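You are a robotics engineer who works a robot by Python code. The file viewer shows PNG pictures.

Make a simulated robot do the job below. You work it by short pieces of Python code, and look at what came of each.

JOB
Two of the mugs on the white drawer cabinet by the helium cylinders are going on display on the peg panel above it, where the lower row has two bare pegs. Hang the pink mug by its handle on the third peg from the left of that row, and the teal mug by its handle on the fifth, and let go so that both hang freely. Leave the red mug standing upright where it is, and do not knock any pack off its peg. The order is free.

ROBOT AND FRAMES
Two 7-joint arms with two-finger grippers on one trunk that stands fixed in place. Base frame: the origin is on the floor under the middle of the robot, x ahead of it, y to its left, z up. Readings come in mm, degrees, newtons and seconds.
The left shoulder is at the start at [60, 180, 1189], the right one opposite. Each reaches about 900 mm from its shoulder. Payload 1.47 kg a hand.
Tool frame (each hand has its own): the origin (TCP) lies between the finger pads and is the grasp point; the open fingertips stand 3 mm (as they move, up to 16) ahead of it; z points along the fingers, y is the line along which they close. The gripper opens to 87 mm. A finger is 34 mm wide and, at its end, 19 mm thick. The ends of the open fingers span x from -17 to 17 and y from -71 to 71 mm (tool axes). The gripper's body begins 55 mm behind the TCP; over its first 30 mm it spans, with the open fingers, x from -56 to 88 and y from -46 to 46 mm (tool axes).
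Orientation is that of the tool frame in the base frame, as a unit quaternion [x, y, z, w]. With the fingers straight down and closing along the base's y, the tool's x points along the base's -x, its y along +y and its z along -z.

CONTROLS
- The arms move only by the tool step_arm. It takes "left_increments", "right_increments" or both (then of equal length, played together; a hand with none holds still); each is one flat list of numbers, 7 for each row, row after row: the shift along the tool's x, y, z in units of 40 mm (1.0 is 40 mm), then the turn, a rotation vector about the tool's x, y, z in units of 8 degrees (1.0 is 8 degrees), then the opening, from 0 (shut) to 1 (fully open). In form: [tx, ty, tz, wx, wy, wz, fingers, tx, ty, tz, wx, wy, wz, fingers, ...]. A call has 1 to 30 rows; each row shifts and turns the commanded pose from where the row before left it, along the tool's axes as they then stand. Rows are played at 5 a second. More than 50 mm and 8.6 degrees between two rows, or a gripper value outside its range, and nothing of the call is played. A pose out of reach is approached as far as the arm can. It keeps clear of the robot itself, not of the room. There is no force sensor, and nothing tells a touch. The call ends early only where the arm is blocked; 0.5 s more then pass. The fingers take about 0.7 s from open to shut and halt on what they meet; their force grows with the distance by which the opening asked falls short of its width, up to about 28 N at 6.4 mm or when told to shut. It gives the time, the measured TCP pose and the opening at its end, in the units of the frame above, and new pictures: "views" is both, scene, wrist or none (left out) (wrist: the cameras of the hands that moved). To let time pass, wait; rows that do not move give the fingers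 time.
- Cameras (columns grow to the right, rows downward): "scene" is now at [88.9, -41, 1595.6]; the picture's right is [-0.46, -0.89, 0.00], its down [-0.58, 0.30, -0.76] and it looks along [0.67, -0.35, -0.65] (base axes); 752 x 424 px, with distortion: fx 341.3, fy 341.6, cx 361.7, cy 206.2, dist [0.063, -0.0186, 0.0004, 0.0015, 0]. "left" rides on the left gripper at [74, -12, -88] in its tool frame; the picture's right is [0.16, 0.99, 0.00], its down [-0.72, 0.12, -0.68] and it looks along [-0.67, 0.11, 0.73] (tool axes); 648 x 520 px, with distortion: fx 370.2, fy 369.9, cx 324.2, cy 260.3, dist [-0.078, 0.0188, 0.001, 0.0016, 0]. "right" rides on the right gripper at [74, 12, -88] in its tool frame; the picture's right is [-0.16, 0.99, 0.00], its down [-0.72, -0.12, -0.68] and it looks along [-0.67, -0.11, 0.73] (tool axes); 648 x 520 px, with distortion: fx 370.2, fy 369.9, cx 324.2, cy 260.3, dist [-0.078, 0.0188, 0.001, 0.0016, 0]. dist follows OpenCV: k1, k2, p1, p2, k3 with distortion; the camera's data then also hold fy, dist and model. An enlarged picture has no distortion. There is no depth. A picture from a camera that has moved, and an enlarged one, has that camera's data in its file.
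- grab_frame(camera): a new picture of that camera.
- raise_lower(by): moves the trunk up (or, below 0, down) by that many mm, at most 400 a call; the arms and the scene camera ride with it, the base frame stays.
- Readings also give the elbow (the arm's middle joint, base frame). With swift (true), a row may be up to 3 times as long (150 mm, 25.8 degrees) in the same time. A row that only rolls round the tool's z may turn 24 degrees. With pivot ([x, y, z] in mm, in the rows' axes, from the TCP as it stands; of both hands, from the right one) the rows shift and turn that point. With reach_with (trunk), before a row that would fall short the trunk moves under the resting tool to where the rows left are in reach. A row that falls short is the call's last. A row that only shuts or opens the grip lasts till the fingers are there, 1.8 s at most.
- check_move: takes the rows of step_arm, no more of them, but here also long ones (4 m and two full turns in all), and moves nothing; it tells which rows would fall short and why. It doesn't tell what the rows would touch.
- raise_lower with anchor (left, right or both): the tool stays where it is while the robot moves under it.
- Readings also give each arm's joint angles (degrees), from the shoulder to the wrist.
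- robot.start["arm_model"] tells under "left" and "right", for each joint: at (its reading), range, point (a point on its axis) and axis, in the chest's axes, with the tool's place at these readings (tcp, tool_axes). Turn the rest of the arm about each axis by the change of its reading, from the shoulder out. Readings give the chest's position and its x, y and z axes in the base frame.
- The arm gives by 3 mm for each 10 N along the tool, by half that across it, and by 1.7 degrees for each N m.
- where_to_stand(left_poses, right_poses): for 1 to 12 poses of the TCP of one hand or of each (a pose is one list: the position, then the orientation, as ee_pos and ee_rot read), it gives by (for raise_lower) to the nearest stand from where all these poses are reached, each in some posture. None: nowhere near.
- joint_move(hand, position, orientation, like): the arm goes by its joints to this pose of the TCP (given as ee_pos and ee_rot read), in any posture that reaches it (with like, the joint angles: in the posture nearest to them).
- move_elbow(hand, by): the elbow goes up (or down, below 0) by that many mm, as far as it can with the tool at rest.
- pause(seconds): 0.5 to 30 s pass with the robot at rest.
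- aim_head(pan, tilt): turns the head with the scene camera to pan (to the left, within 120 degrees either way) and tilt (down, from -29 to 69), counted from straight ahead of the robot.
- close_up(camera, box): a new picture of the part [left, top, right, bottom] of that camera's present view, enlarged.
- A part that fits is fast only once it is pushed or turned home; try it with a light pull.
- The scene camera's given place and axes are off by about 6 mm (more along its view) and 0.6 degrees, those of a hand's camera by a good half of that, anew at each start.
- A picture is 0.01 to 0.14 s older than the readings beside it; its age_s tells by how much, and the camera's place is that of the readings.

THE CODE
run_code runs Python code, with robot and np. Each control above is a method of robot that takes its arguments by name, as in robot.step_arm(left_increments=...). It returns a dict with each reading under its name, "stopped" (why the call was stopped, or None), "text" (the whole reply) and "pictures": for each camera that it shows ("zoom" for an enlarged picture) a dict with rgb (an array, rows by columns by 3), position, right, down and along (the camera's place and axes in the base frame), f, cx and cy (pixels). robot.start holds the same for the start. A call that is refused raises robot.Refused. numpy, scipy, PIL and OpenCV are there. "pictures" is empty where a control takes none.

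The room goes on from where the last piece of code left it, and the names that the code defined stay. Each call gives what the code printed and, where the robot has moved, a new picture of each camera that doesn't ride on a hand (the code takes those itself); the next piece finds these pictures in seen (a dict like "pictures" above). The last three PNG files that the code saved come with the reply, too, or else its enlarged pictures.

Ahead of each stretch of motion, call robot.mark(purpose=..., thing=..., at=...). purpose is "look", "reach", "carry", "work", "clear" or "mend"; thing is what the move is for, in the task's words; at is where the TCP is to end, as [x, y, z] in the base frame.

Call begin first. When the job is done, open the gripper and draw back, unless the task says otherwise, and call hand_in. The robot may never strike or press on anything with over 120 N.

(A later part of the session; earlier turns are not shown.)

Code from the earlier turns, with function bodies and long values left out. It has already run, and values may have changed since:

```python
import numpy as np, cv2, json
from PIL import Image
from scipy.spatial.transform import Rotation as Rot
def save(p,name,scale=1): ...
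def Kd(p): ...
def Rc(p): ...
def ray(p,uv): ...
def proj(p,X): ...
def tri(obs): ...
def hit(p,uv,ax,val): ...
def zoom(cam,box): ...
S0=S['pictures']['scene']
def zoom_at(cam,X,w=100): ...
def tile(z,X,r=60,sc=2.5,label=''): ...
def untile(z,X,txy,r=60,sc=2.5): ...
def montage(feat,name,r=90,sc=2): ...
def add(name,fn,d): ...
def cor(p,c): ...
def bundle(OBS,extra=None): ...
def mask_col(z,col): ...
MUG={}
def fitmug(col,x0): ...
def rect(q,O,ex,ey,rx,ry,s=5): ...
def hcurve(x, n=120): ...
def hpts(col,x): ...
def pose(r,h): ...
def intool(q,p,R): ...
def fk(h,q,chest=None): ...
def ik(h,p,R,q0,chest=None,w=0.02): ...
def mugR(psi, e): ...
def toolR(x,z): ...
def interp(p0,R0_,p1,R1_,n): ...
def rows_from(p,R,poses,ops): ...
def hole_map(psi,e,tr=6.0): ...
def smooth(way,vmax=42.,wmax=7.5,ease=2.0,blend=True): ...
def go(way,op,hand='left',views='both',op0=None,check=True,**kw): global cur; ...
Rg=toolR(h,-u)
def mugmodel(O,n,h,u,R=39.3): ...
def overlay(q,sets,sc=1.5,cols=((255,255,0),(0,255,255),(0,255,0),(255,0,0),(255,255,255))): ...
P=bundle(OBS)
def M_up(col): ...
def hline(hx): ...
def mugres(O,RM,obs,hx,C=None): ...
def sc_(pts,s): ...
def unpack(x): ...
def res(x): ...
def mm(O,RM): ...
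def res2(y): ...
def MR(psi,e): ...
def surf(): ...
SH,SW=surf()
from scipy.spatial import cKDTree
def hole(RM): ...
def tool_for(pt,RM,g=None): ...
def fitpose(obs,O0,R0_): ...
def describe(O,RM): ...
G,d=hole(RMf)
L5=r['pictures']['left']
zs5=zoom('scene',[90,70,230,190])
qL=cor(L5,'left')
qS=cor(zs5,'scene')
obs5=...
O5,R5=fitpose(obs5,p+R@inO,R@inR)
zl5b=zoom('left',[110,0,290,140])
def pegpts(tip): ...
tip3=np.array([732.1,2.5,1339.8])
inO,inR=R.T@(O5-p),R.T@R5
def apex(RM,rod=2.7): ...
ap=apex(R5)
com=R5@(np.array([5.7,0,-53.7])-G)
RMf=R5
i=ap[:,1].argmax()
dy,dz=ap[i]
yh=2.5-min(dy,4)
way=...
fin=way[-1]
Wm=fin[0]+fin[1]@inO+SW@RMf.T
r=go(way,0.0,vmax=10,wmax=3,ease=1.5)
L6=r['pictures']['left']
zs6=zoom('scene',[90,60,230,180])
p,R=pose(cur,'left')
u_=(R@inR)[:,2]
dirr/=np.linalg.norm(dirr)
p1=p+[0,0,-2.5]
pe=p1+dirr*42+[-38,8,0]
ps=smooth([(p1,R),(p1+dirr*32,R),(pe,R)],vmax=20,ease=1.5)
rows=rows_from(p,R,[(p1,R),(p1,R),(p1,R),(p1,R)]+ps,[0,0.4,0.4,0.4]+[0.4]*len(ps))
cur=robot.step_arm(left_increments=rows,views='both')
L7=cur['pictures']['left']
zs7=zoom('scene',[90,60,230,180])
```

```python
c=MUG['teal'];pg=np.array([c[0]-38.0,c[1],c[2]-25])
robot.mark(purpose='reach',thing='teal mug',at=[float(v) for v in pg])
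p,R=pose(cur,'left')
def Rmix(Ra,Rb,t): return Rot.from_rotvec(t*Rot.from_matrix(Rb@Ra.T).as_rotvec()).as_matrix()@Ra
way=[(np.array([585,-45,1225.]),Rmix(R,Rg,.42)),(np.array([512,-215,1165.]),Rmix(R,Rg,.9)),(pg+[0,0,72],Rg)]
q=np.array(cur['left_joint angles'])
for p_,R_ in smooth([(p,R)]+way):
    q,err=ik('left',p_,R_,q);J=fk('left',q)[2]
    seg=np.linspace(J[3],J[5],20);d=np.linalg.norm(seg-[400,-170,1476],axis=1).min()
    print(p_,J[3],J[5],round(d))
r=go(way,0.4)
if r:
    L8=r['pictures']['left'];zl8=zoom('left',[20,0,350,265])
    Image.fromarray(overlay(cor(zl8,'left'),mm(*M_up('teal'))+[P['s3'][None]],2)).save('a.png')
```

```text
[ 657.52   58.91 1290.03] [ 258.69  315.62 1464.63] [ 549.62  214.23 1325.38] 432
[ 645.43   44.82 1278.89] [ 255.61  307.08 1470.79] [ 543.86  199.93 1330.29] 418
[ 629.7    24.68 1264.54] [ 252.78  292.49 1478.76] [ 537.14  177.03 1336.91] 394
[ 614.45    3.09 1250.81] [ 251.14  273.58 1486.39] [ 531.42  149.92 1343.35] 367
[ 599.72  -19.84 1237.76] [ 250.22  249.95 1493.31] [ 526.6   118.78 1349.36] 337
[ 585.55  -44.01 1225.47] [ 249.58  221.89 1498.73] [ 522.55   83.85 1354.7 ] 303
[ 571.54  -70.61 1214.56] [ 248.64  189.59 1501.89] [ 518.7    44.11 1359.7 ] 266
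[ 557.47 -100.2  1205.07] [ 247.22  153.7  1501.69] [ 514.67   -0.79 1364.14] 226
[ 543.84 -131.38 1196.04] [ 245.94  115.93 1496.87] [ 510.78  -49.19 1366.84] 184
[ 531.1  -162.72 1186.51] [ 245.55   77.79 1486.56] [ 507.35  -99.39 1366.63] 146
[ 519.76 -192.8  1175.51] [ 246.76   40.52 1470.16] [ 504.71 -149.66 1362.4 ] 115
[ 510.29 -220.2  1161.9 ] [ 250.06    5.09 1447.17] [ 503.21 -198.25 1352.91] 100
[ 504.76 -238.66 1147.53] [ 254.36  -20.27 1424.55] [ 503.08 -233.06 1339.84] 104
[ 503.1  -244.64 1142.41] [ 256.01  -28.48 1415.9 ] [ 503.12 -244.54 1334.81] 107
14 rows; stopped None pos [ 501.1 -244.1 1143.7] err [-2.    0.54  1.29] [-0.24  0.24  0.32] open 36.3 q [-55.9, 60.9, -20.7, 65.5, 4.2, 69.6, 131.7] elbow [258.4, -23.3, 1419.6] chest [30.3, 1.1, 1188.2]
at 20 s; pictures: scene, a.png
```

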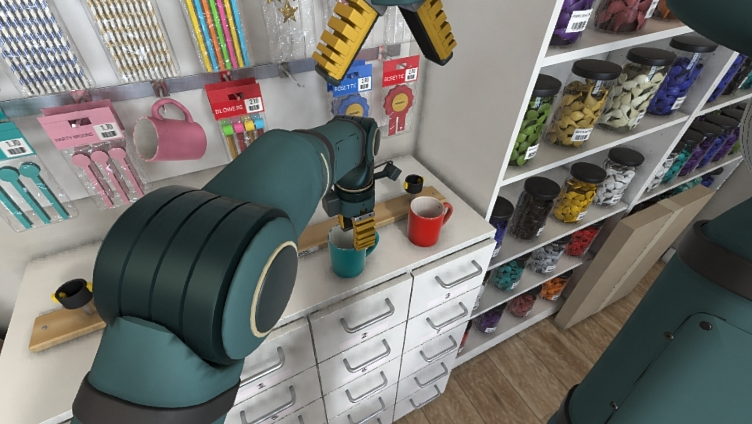

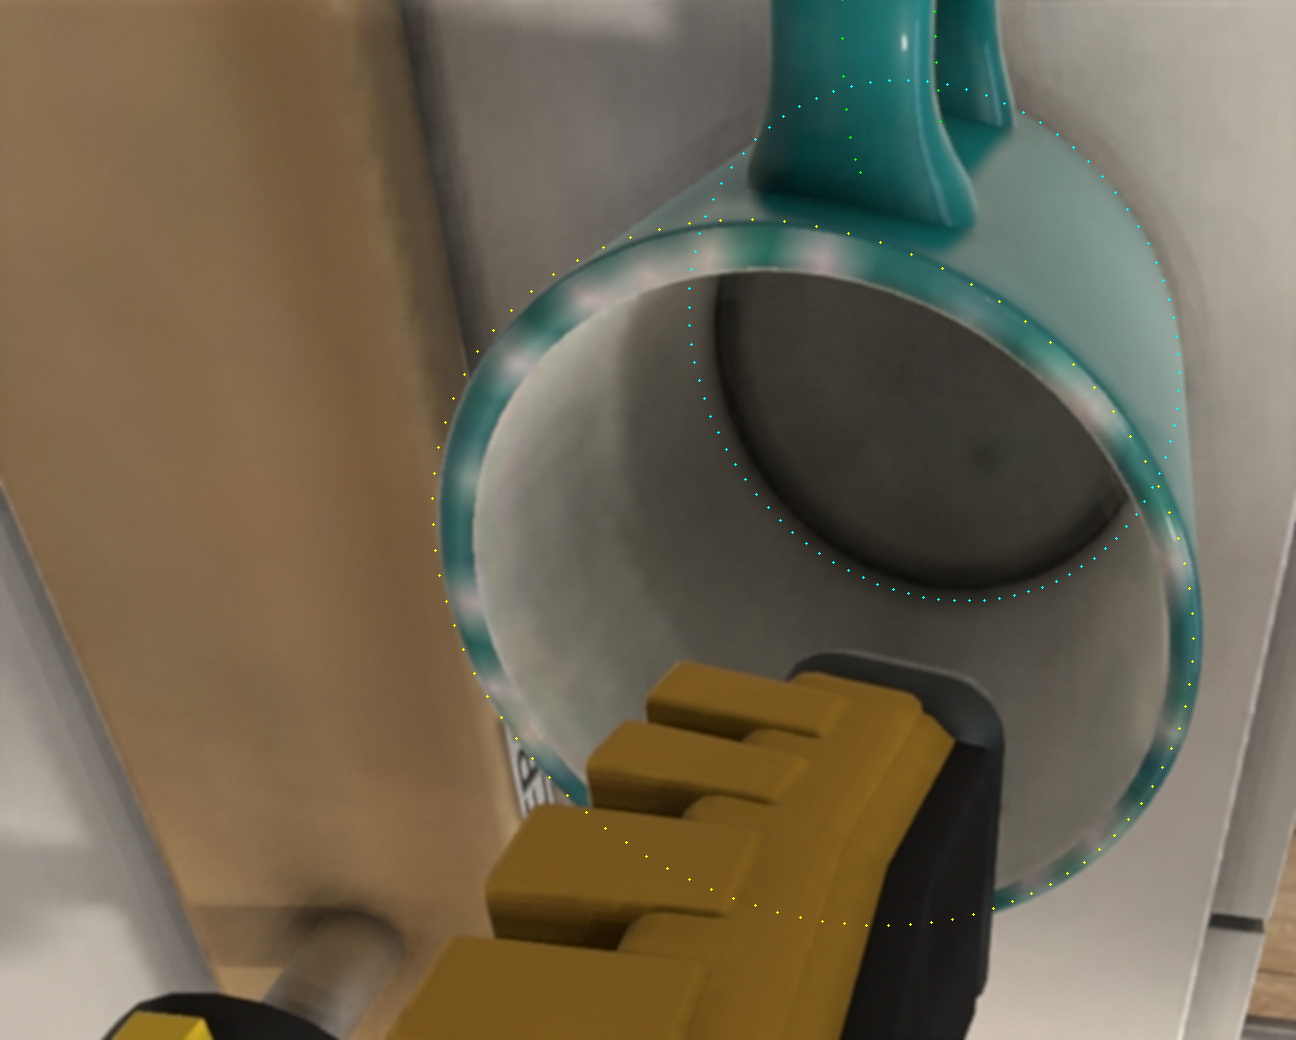

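```python
p,R=pose(cur,'left')
pg2=pg+[-0.8,0,-1]
ps=smooth([(p,R),(pg2,Rg)],vmax=28,ease=1.5)
rows=rows_from(p,R,ps,list(np.linspace(.4,.3,len(ps))))+[0,0,0,0,0,0,0.0]
cur=robot.step_arm(left_increments=rows,views='both');print(cur['text'])
L9=cur['pictures']['left']
Image.fromarray(overlay(cor(L9,'left'),mm(*M_up('teal')),1.5)).save('a.png')
```

```text
clock: 21.8
left_ee_pos: [504.8, -244.4, 1069.0]
left_ee_rot: [-0.707, 0.708, 0.004, 0.0]
left_opening: 0.0
left_joint angles: [-54.5, 66.0, -20.2, 68.8, 4.6, 61.3, 130.8]
left_elbow: [269.8, -37.9, 1390.8]
right_ee_pos: [400.5, -235.1, 1476.1]
right_ee_rot: [0.0, 1.0, 0.0, 0.001]
right_opening: 86.9
right_joint angles: [-15.2, -0.1, 3.0, 78.4, -19.9, 107.1, 13.2]
right_elbow: [94.1, -294.7, 1537.7]
left joints allow a turn about the tool's z of: [340.0, -60.0]
trunk travel left (down, up): [-189.0, 41.0]
chest position: [30.3, 1.2, 1188.2]
chest axes: [[1.0, 0.0, 0.0001], [0.0, 1.0, -0.0001], [-0.0001, 0.0001, 1.0]]
head pan, tilt: [-27.5, 40.8]
at 22 s; pictures: scene, a.png
```

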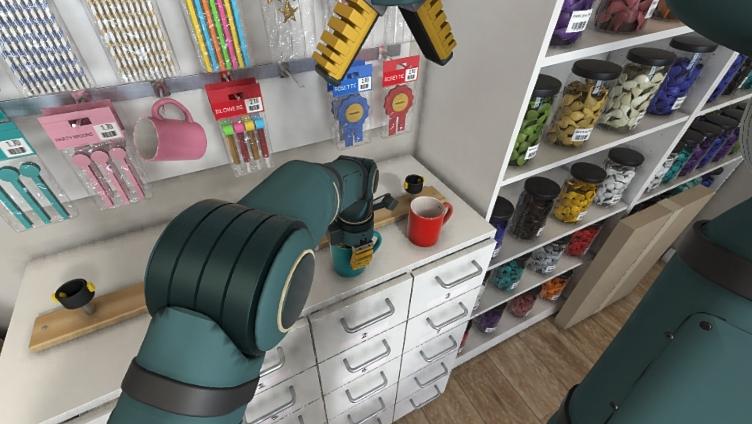

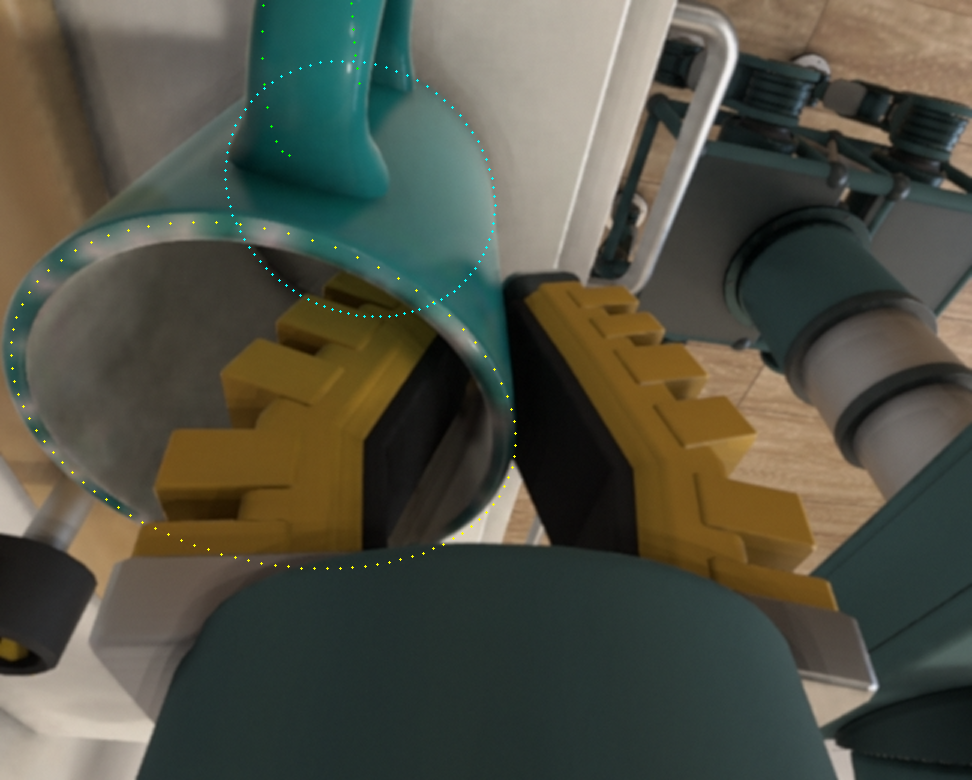

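```python
p,R=pose(cur,'left')
inR_p=inR.copy()
inR=Rot.from_euler('y',8,degrees=True).as_matrix()@inR_p
inO=np.array([0,-2,8.])-inR@np.array([0,-38,-34.]);print(inO)
tip5=np.array([732.6,-248.3,1339.3])
RMf=MR(28,25);pre=tool_for([682,tip5[1],1338],RMf);print(pre[0],pre[1][:,2])
robot.mark(purpose='carry',thing='teal mug',at=[float(v) for v in tool_for([776,tip5[1]-4,1319],RMf)[0]])
way=[(p+[3,0,45],Rmix(R,pre[1],.03)),(np.array([555,-238,1220.]),Rmix(R,pre[1],.58)),pre]
q=np.array(cur['left_joint angles']);dm=[]
for p_,R_ in smooth([(p,R)]+way,vmax=30,wmax=6):
    q,err=ik('left',p_,R_,q);J=fk('left',q)[2]
    dm.append(round(np.linalg.norm(np.linspace(J[3],J[5],20)-[400,-170,1476],axis=1).min()))
print(dm)
r=go(way,0.0,vmax=30,wmax=6,ease=2.5)
if r:
    p,R=pose(cur,'left');L10=r['pictures']['left'];zs10=zoom('scene',[215,45,375,175])
    Image.fromarray(overlay(cor(L10,'left'),mm(p+R@inO,R@inR)+[pegpts(tip5)],1.5)).save('a.png');Image.fromarray(overlay(cor(zs10,'scene'),mm(p+R@inO,R@inR)+[tip5[None]],2)).save('b.png')
```

```text
[ 10.25 -42.71 -20.95]
[ 630.31 -238.1  1292.91] [ 0.55 -0.8  -0.23]
[146, 134, 118, 108, 105, 108, 113, 121, 129, 138, 147, 156, 165, 176, 186, 196, 203, 205]
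18 rows; stopped None pos [ 627.8 -237.3 1294.1] err [-2.51  0.8   1.19] [-0.01 -0.16  0.07] open 0.0 q [-3.9, 51.3, 45.3, 89.2, 30.7, -9.9, 103.8] elbow [357.7, 205.0, 1402.4] chest [30.5, 0.9, 1188.2]
at 26 s; pictures: scene, a.png, b.png
```

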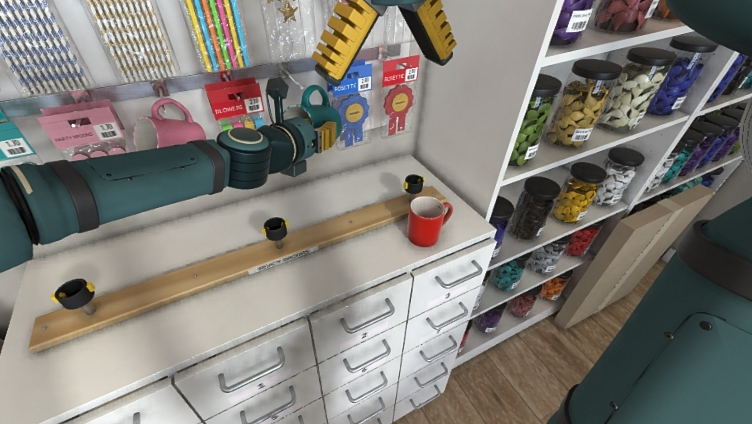

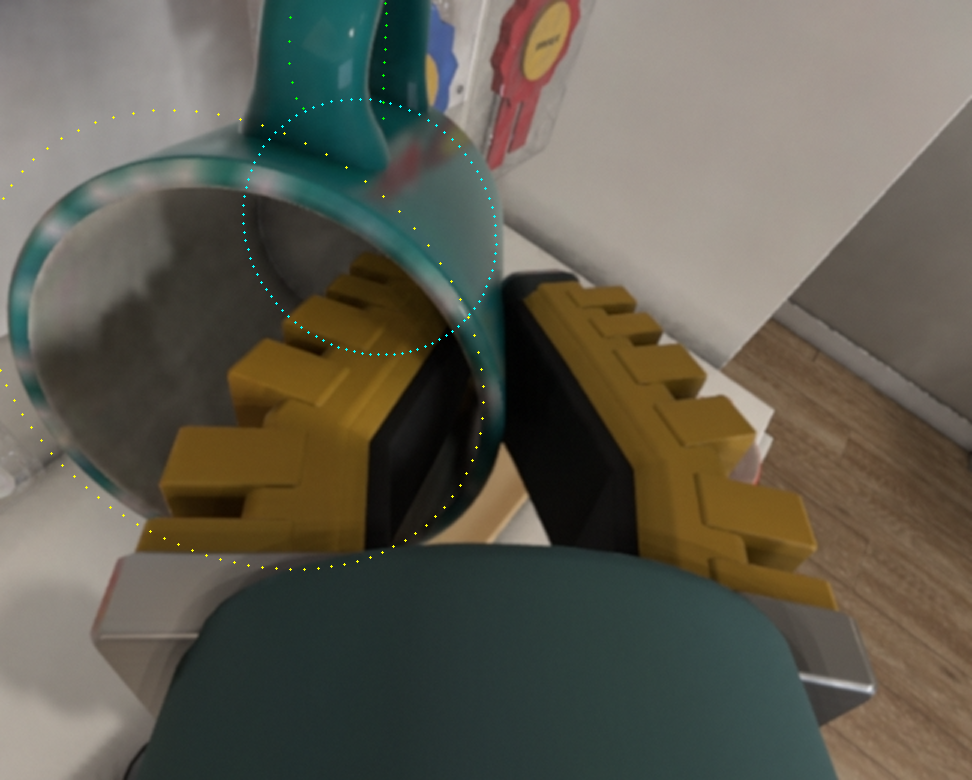

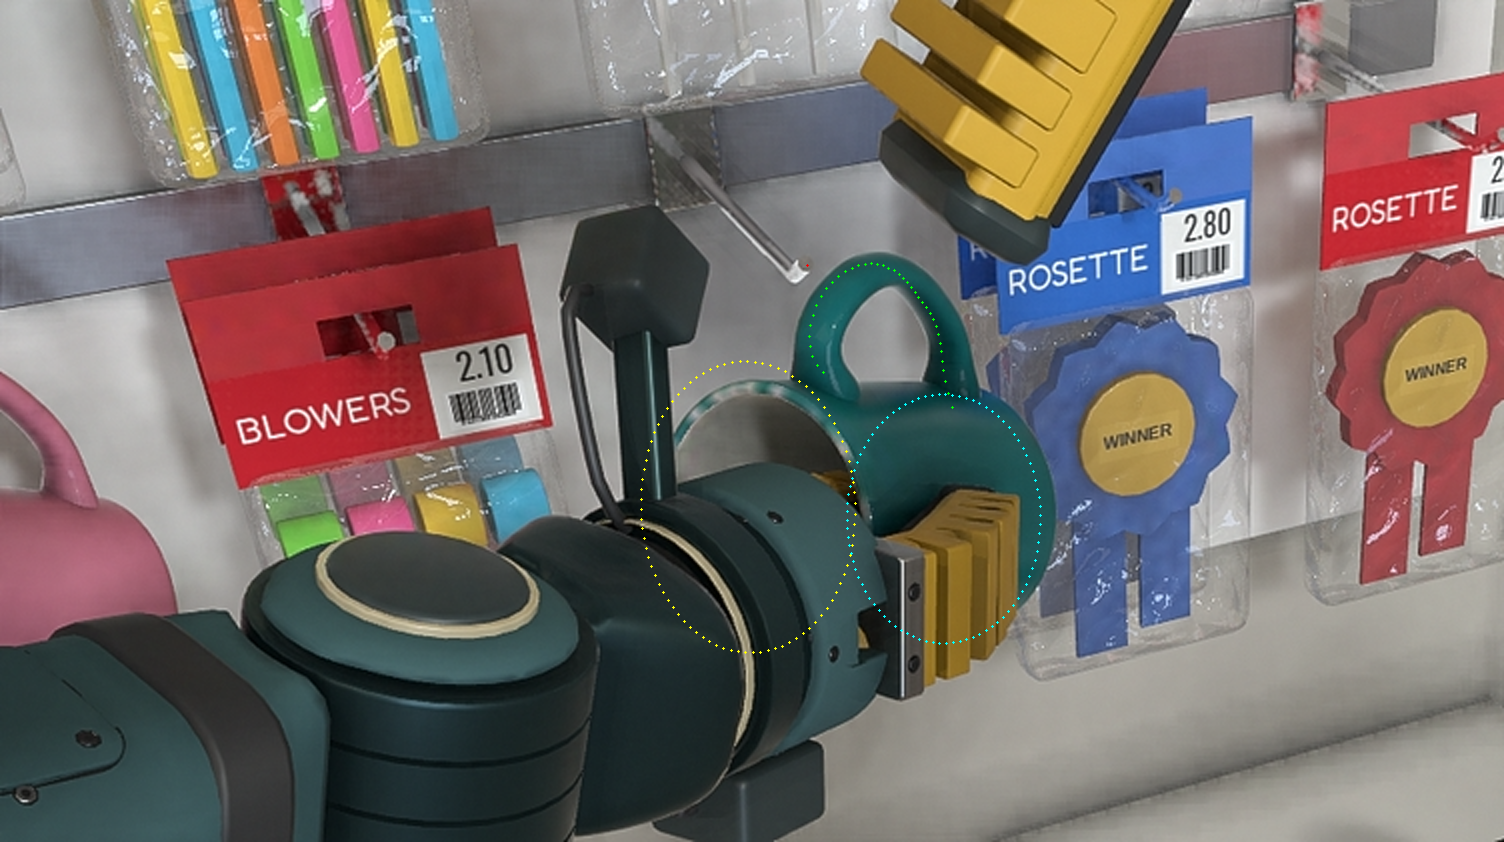

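```python
qL=cor(L10,'left');qS=cor(zs10,'scene')
obs=[(qL,'rim',sc_([(9,310),(20,255),(55,205),(110,172),(20,385),(55,440),(110,495),(490,470),(455,520)],1.5)),
(qL,'inner',sc_([(29,320),(45,260),(100,208),(200,186),(290,200),(370,245),(435,305),(475,375)],1.5)),
(qL,'side',sc_([(200,139)],1.5)),(qL,'bot',sc_([(502,215),(480,155),(450,120)],1.5)),
(qL,'h',sc_([(263,5),(258,70),(383,5),(370,70),(430,20),(428,70)],1.5)),
(qS,'h',sc_([(794,350),(810,290),(865,252),(920,268),(960,320),(975,370),(841,345),(858,305),(890,286),(915,305),(930,350)],2)),
(qS,'bot',sc_([(1056,510),(1035,445),(995,403),(1040,585)],2)),(qS,'rim',sc_([(760,380),(710,396),(680,425)],2))]
O10,R10=fitpose(obs,p+R@inO,R@inR);describe(O10,R10)
inO,inR=R.T@(O10-p),R.T@R10;print(inO,inR)
Image.fromarray(overlay(qL,mm(O10,R10),1.5)).save('a.png');Image.fromarray(overlay(qS,mm(O10,R10)+[tip5[None]],2)).save('b.png')
for psi,e in((23,22),(28,22),(30,22)):
    RMf=MR(psi,e);G,d=hole(RMf);fin=tool_for([776,tip5[1]-2,1319],RMf)
    Wm=fin[0]+fin[1]@inO+SW@RMf.T
    q,_=ik('left',*fin,np.array(cur['left_joint angles']));J=fk('left',q)[2]
    print(psi,G,round(d,1),fin[0],fin[1][:,2],'peg4 tip in tool',fin[1].T@(np.array([732.6,-123,1340])-fin[0]),'y range',Wm[:,1].min(),Wm[:,1].max(),'wrist',J[5],'elbow',J[3])
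```

```text
res [ 0.2  0.1 -0.1 -0.4  0.9  0.4  0.2 -0.  -0.3  1.3  0.8 -0.  -0.4 -0.1 -0.4 -0.1  0.6 -0.4 -1.5 -0.8 -0.2  0.5  0.5 -1.8 -0.3 -1.  -0.3 -0.3  0.5  1.   0.7
  0.   1.1  0.4 -0.4 -1.7 -2.2 -1.   1.9  0.9 -0.2  1.1  0.1 -1.3 -1.3]
O [ 649.21 -198.5  1302.17] h [ 0.13 -0.33  0.93] n [0.88 0.47 0.04] u [-0.46  0.82  0.35] psi 29.3 e 20.8 hole [ 673.46 -246.85 1338.82]
[  5.46 -39.4  -21.14] [[ 0.98  0.12  0.14]
 [ 0.13 -0.99 -0.08]
 [ 0.13  0.09 -0.99]]
23 [ 53.5   0.  -37. ] 12.8 [ 729.48 -236.9  1276.34] [ 0.46 -0.85 -0.25] peg4 tip in tool [  42.32  -53.51 -111.27] y range -298.6226825075442 -179.5843104032639 wrist [ 640.19  -73.36 1324.29] elbow [ 384.82  146.23 1353.93]
28 [ 53.5   0.  -37.5] 12.4 [ 728.28 -240.6  1276.53] [ 0.54 -0.81 -0.25] peg4 tip in tool [  43.97  -64.82 -108.36] y range -299.1971783375896 -179.10624275066024 wrist [ 625.08  -85.45 1324.48] elbow [ 378.17  141.87 1365.44]
30 [ 53.5   0.  -37.5] 12.2 [ 727.97 -242.27 1276.53] [ 0.56 -0.79 -0.25] peg4 tip in tool [  44.71  -69.29 -107.12] y range -299.56043640835617 -179.17091169738805 wrist [ 619.42  -90.82 1324.48] elbow [ 375.4   138.82 1369.64]
at 26 s; pictures: a.png, b.png
```

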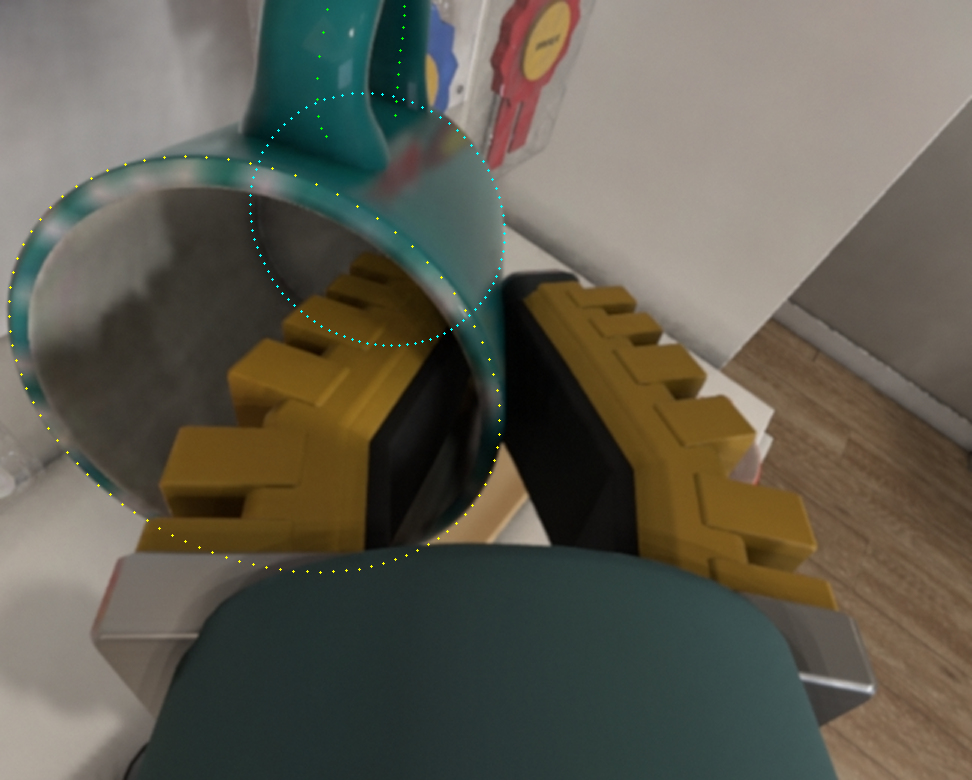

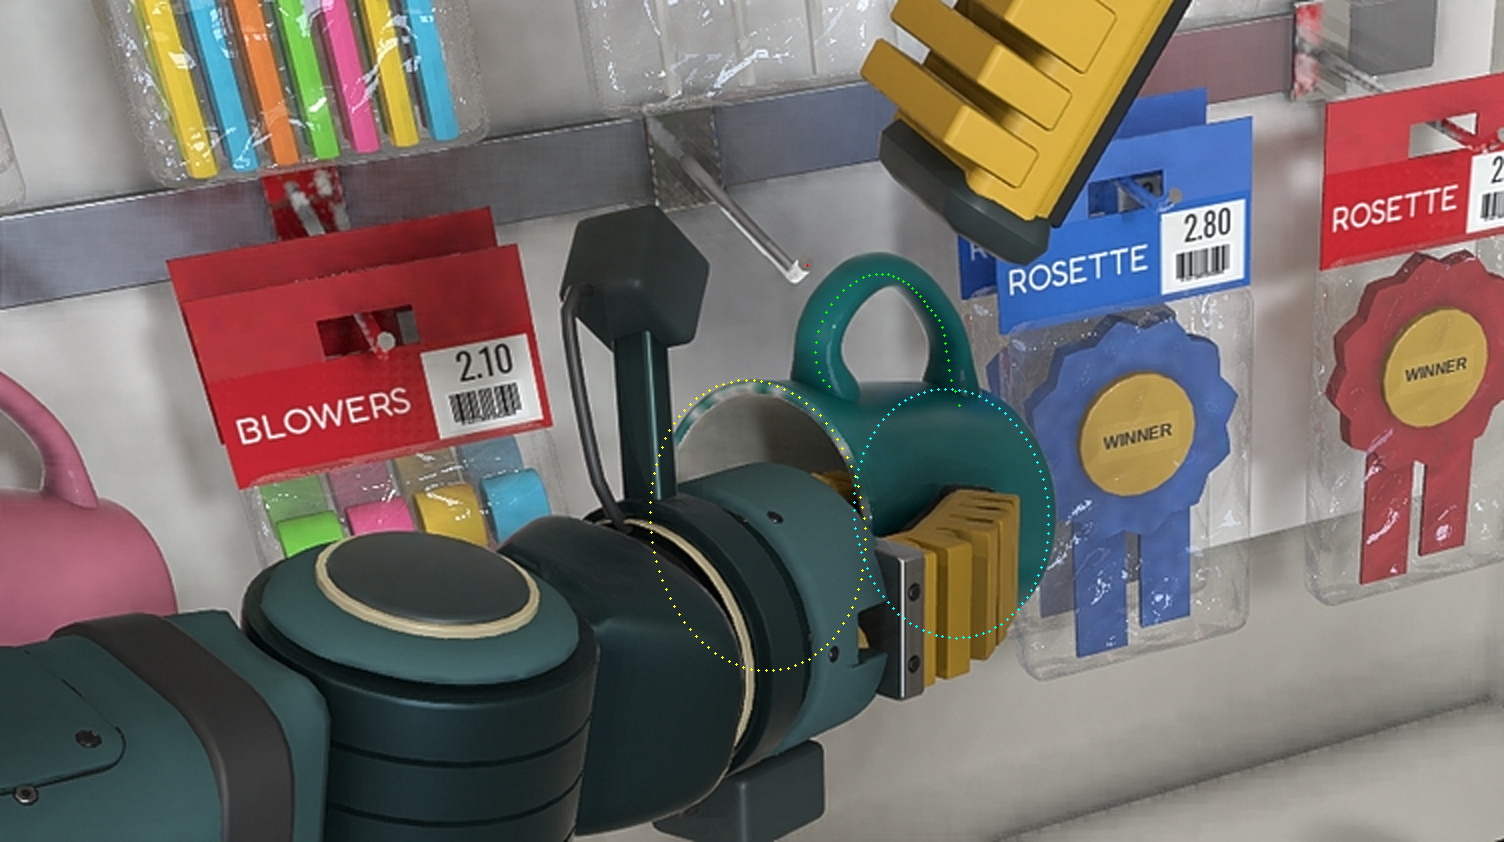

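```python
RMf=R10;G,d=hole(RMf);ap=apex(RMf);print(G,d,ap.T);print('com rel hole',RMf@(np.array([5.7,0,-53.7])-G))
i=ap[:,1].argmax();dy,dz=ap[i];yh=-249.0-dy
way=[tool_for([715,-248,1338],RMf),tool_for([736,-248.3,1337],RMf),tool_for([753,-249,1333],RMf),tool_for([774,yh,1329],RMf),tool_for([778,yh,1330-dz+0.5],RMf)]
print(way[-1][0])
robot.mark(purpose='carry',thing='teal mug',at=[float(v) for v in way[-1][0]])
r=go(way,0.0,vmax=11,wmax=3,ease=1.5)
if r:
    p,R=pose(cur,'left');L11=r['pictures']['left'];zs11=zoom('scene',[215,35,355,155])
    Image.fromarray(overlay(cor(L11,'left'),mm(p+R@inO,R@inR)+[pegpts(tip5)],1.5)).save('a.png');Image.fromarray(overlay(cor(zs11,'scene'),mm(p+R@inO,R@inR)+[tip5[None]],2)).save('b.png')
```

```text
[ 53.   0. -39.] 12.734091574671535 [[-16.  -14.  -12.  -10.   -8.   -6.   -4.   -2.    0.    2.    4.    6.    8.   10.   12.   14.   16. ]
 [  0.    0.    0.9   3.8   6.3   8.2   9.7  10.9  11.8  12.2  12.4  12.1  11.5  10.5   8.9   0.    0. ]]
com rel hole [  0.46   3.73 -49.39]
[ 731.72 -242.39 1274.38]
12 rows; stopped None pos [ 731.2 -244.4 1274.5] err [-0.52 -2.01  0.12] [-0.2  -0.09  0.23] open 0.0 q [-12.8, 61.4, 31.3, 61.9, 33.5, 7.3, 102.8] elbow [382.4, 145.1, 1360.1] chest [30.4, 1.2, 1188.2]
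at 29 s; pictures: scene, a.png, b.png
```

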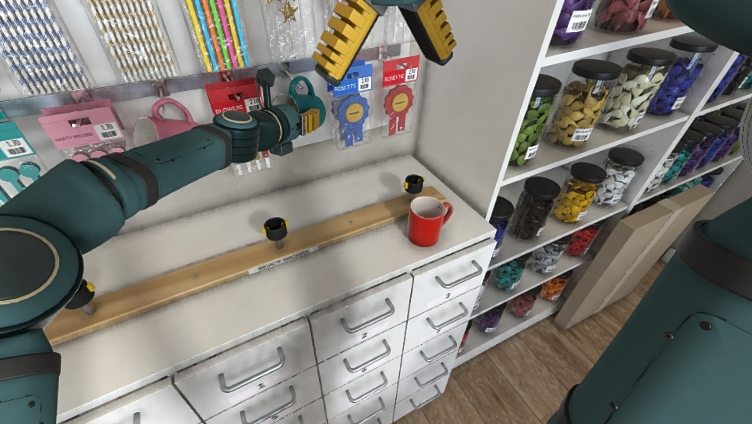

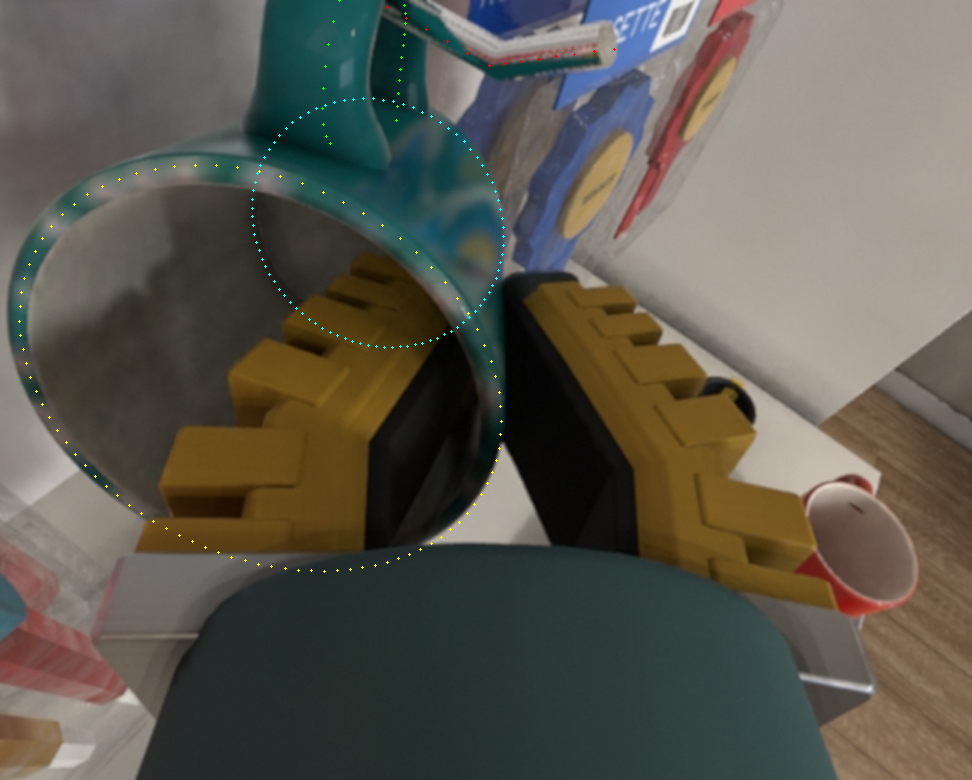

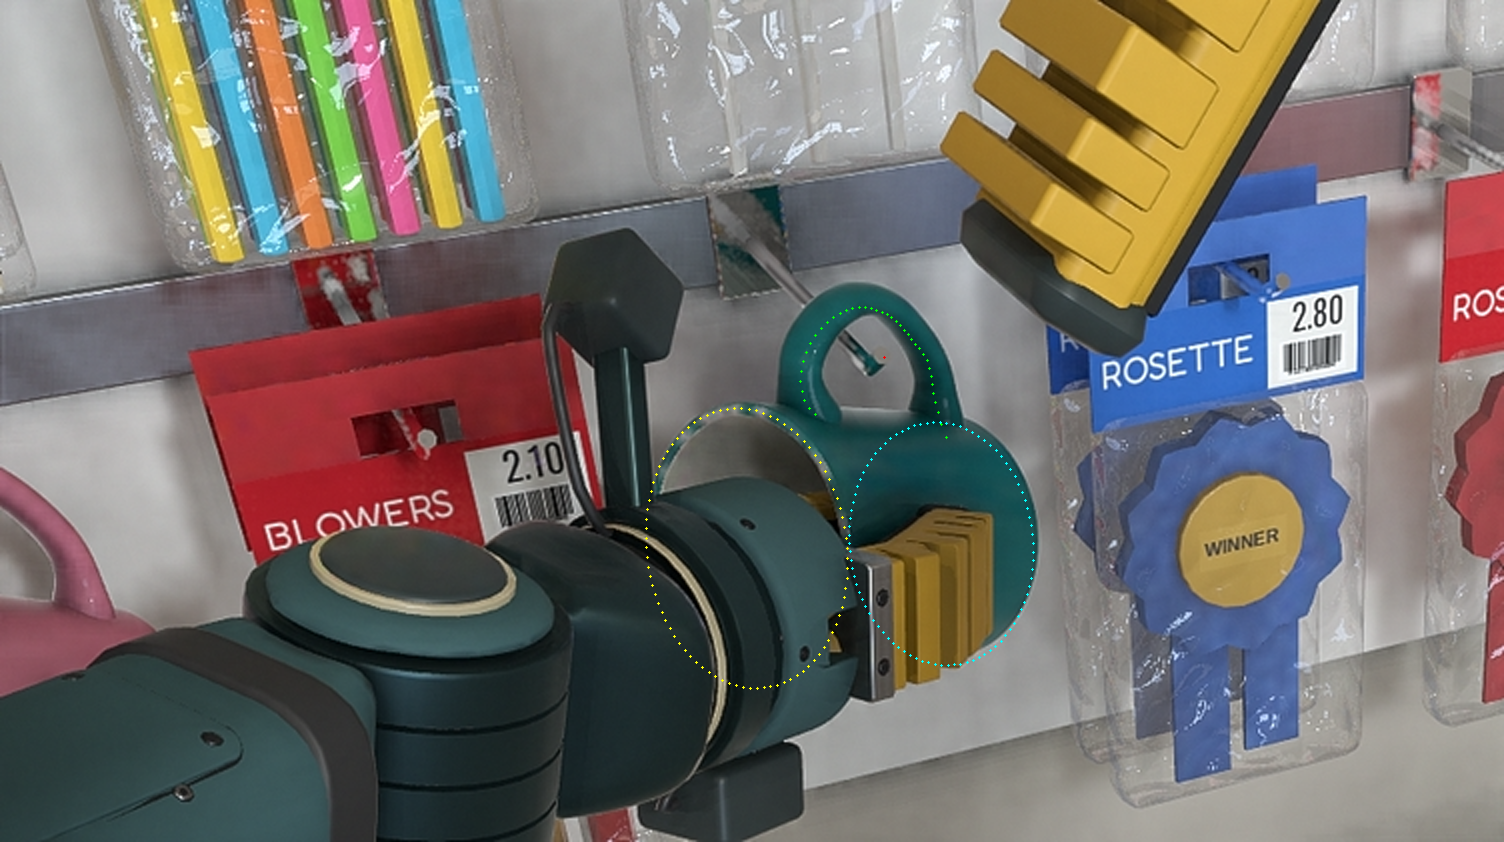

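```python
p,R=pose(cur,'left');u_=(R@inR)[:,2]
dirr=(u_-R[:,2]);dirr/=np.linalg.norm(dirr);print(dirr)
p1=p+[0,1,-2];pm=p1+dirr*58+[-30,5,-3];pe=np.array([535,-105,1250.])
robot.mark(purpose='clear',thing='teal mug',at=[float(v) for v in pe])
a=smooth([(p1,R),(p1+dirr*44,R),(pm,R),(pe,R)],vmax=26,ease=2.5)
ops=[float(np.clip(0.4+0.6*(670-x[0][0])/90,0.4,1.0)) for x in a]
rows=rows_from(p,R,[(p1,R)]*4+a,[0,0.4,0.4,0.4]+ops)
t=robot.check_move(left_increments=rows)['text'];print(t,len(a),np.round(ops,2))
if 'every row is in reach' in t:
    cur=robot.step_arm(left_increments=rows,views='both');print(cur['text'])
    save(cur['pictures']['left'],'a.png',1.2);zs12=zoom('scene',[110,35,360,190]);save(zs12,'b.png',2)
```

```text
[-0.51  0.81  0.29]
every row is in reach 13 [0.4  0.4  0.4  0.4  0.42 0.56 0.7  0.83 0.96 1.   1.   1.   1.  ]
clock: 32.8
left_ee_pos: [536.6, -102.9, 1250.6]
left_ee_rot: [0.7, -0.346, 0.545, 0.306]
left_opening: 86.8
left_joint angles: [29.9, 48.5, 69.3, 122.4, 19.5, -21.1, 104.2]
left_elbow: [323.9, 361.1, 1368.2]
right_ee_pos: [400.6, -235.2, 1476.1]
right_ee_rot: [0.0, 1.0, 0.0, 0.001]
right_opening: 86.9
right_joint angles: [-15.1, -0.1, 3.0, 78.5, -19.9, 107.1, 13.2]
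right_elbow: [95.8, -295.2, 1535.8]
left joints allow a turn about the tool's z of: [360.0, -150.0]
trunk travel left (down, up): [-189.0, 41.0]
chest position: [30.4, 1.1, 1188.4]
chest axes: [[1.0, 0.0, 0.0], [0.0, 1.0, 0.0], [0.0, 0.0, 1.0]]
head pan, tilt: [-27.5, 40.8]
at 33 s; pictures: scene, a.png, b.png
```

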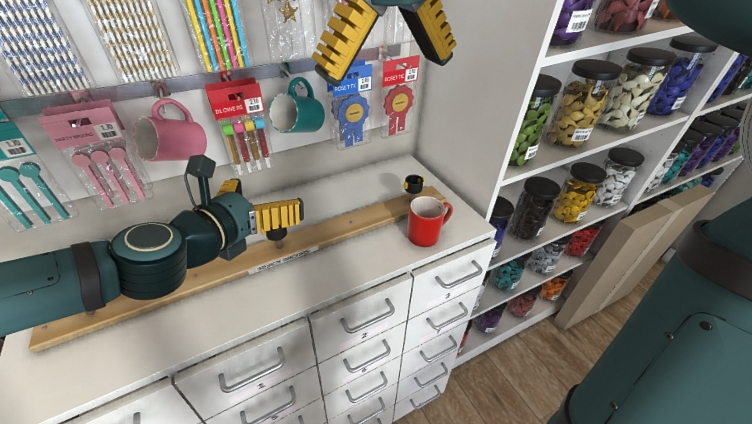

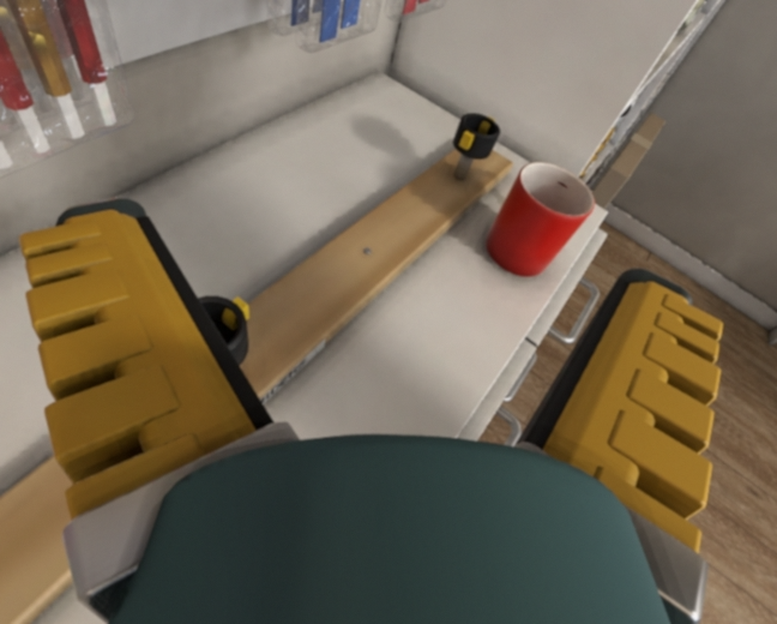

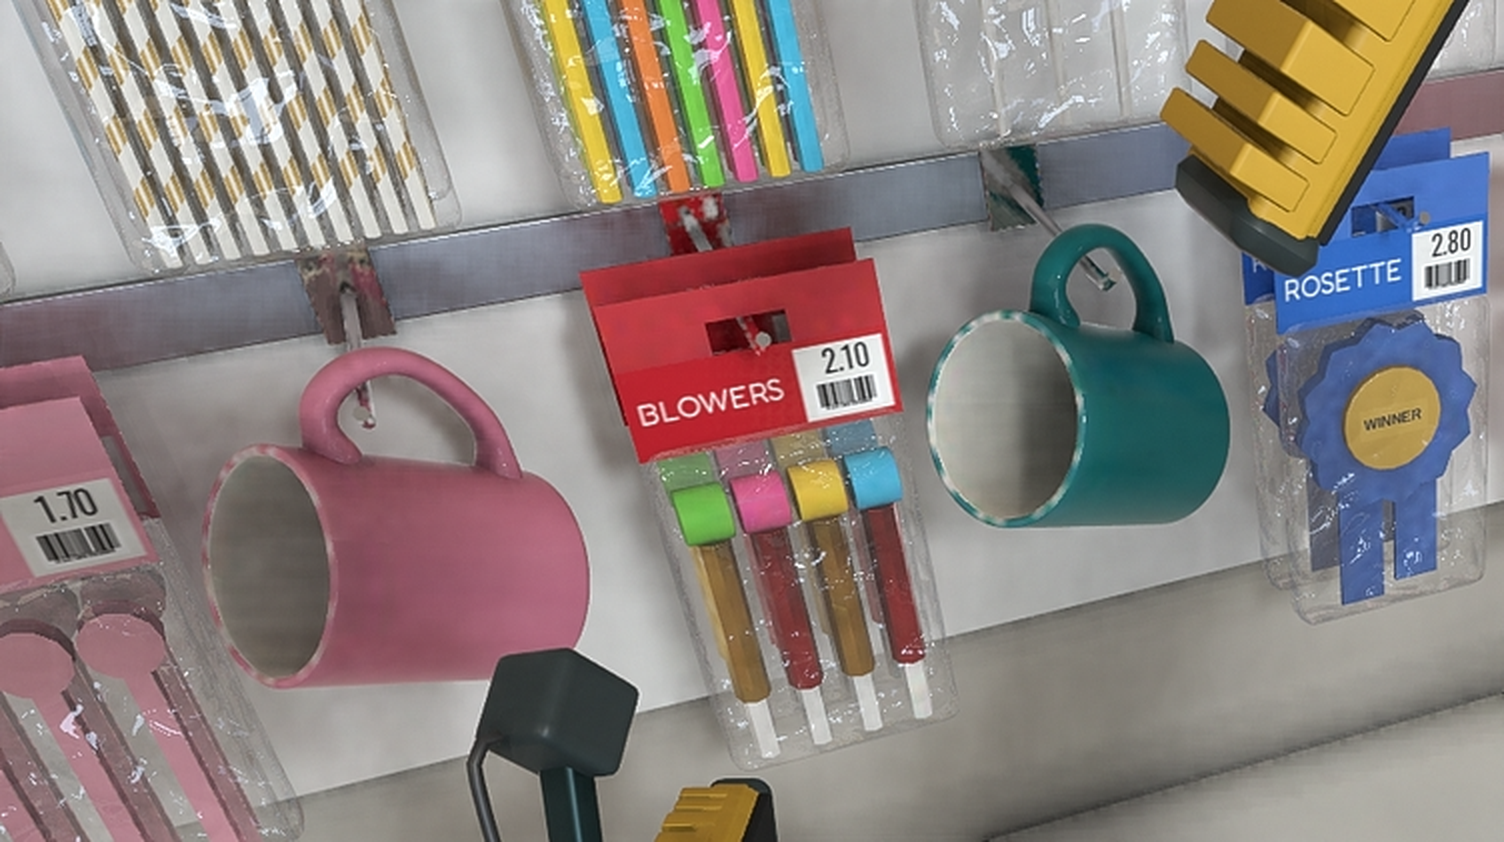

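```python
def cen(z,col):
    m=mask_col(z,col);m=cv2.morphologyEx(m,cv2.MORPH_OPEN,np.ones((5,5),np.uint8))
    x0,x1={'pink':(95,300),'teal':(455,620)}[col];m[:,:x0]=0;m[:,x1:]=0;m[:105]=0;m[320:]=0
    ys,xs=np.nonzero(m);return np.round([xs.mean(),ys.mean()],1)
print(cen(zs12,'pink'),cen(zs12,'teal'))
for dt in (4,0.6,0.7):
    r=robot.pause(seconds=dt);z=zoom('scene',[110,35,360,190]);print(r['clock'],cen(z,'pink'),cen(z,'teal'))
save(z,'b.png',2)
Sn=robot.grab_frame(camera='scene')['pictures']['scene']
Image.fromarray(np.vstack([S0['rgb'],Sn['rgb']])).save('a.png')
```

```text
[218.5 258.9] [564.1 198.8]
36.8 [218.5 258.9] [564.  198.7]
37.4 [218.4 259. ] [564.  198.7]
38.1 [218.4 258.9] [563.9 198.7]
at 38 s; pictures: scene, b.png, a.png
```

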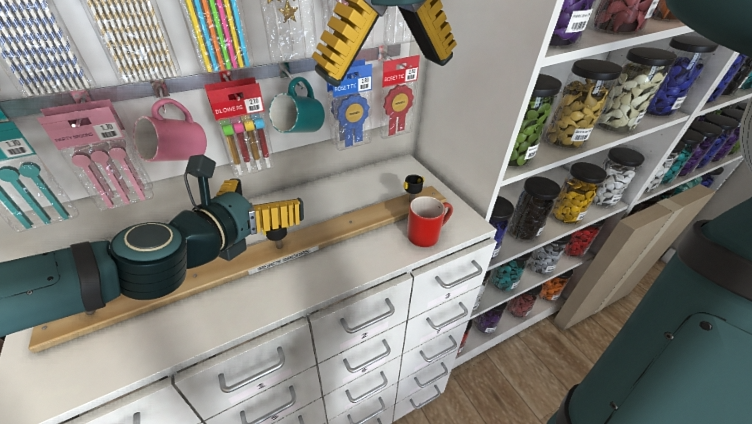

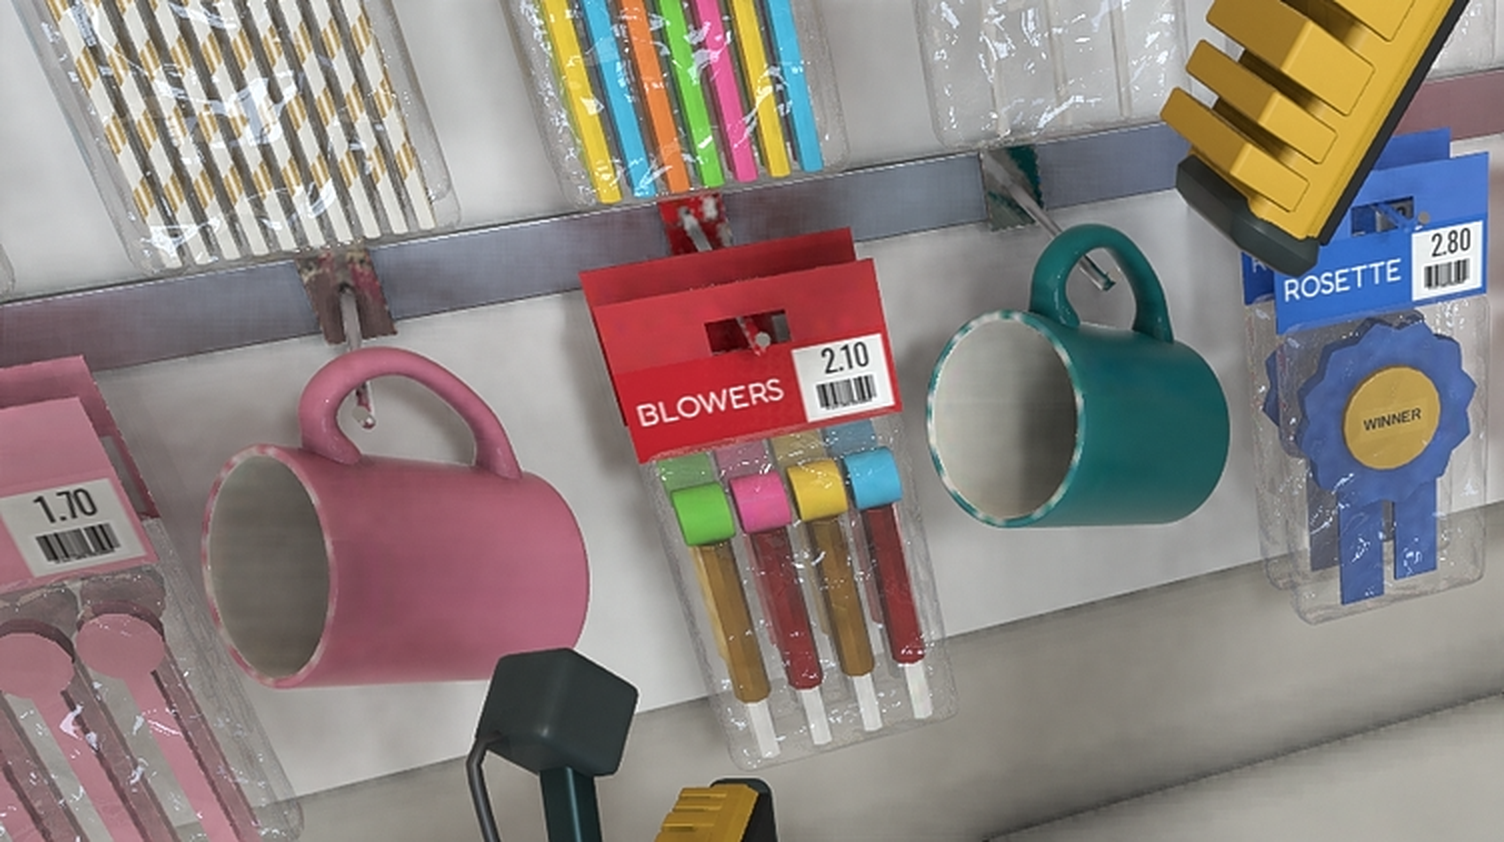

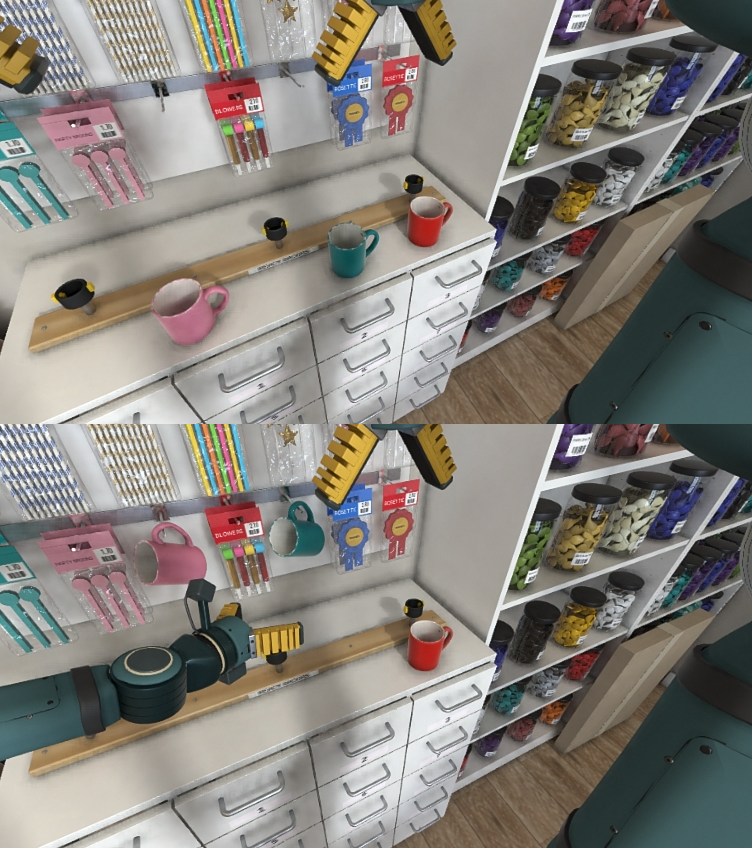

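Request:
hand_in()

```text
Handed in.
```

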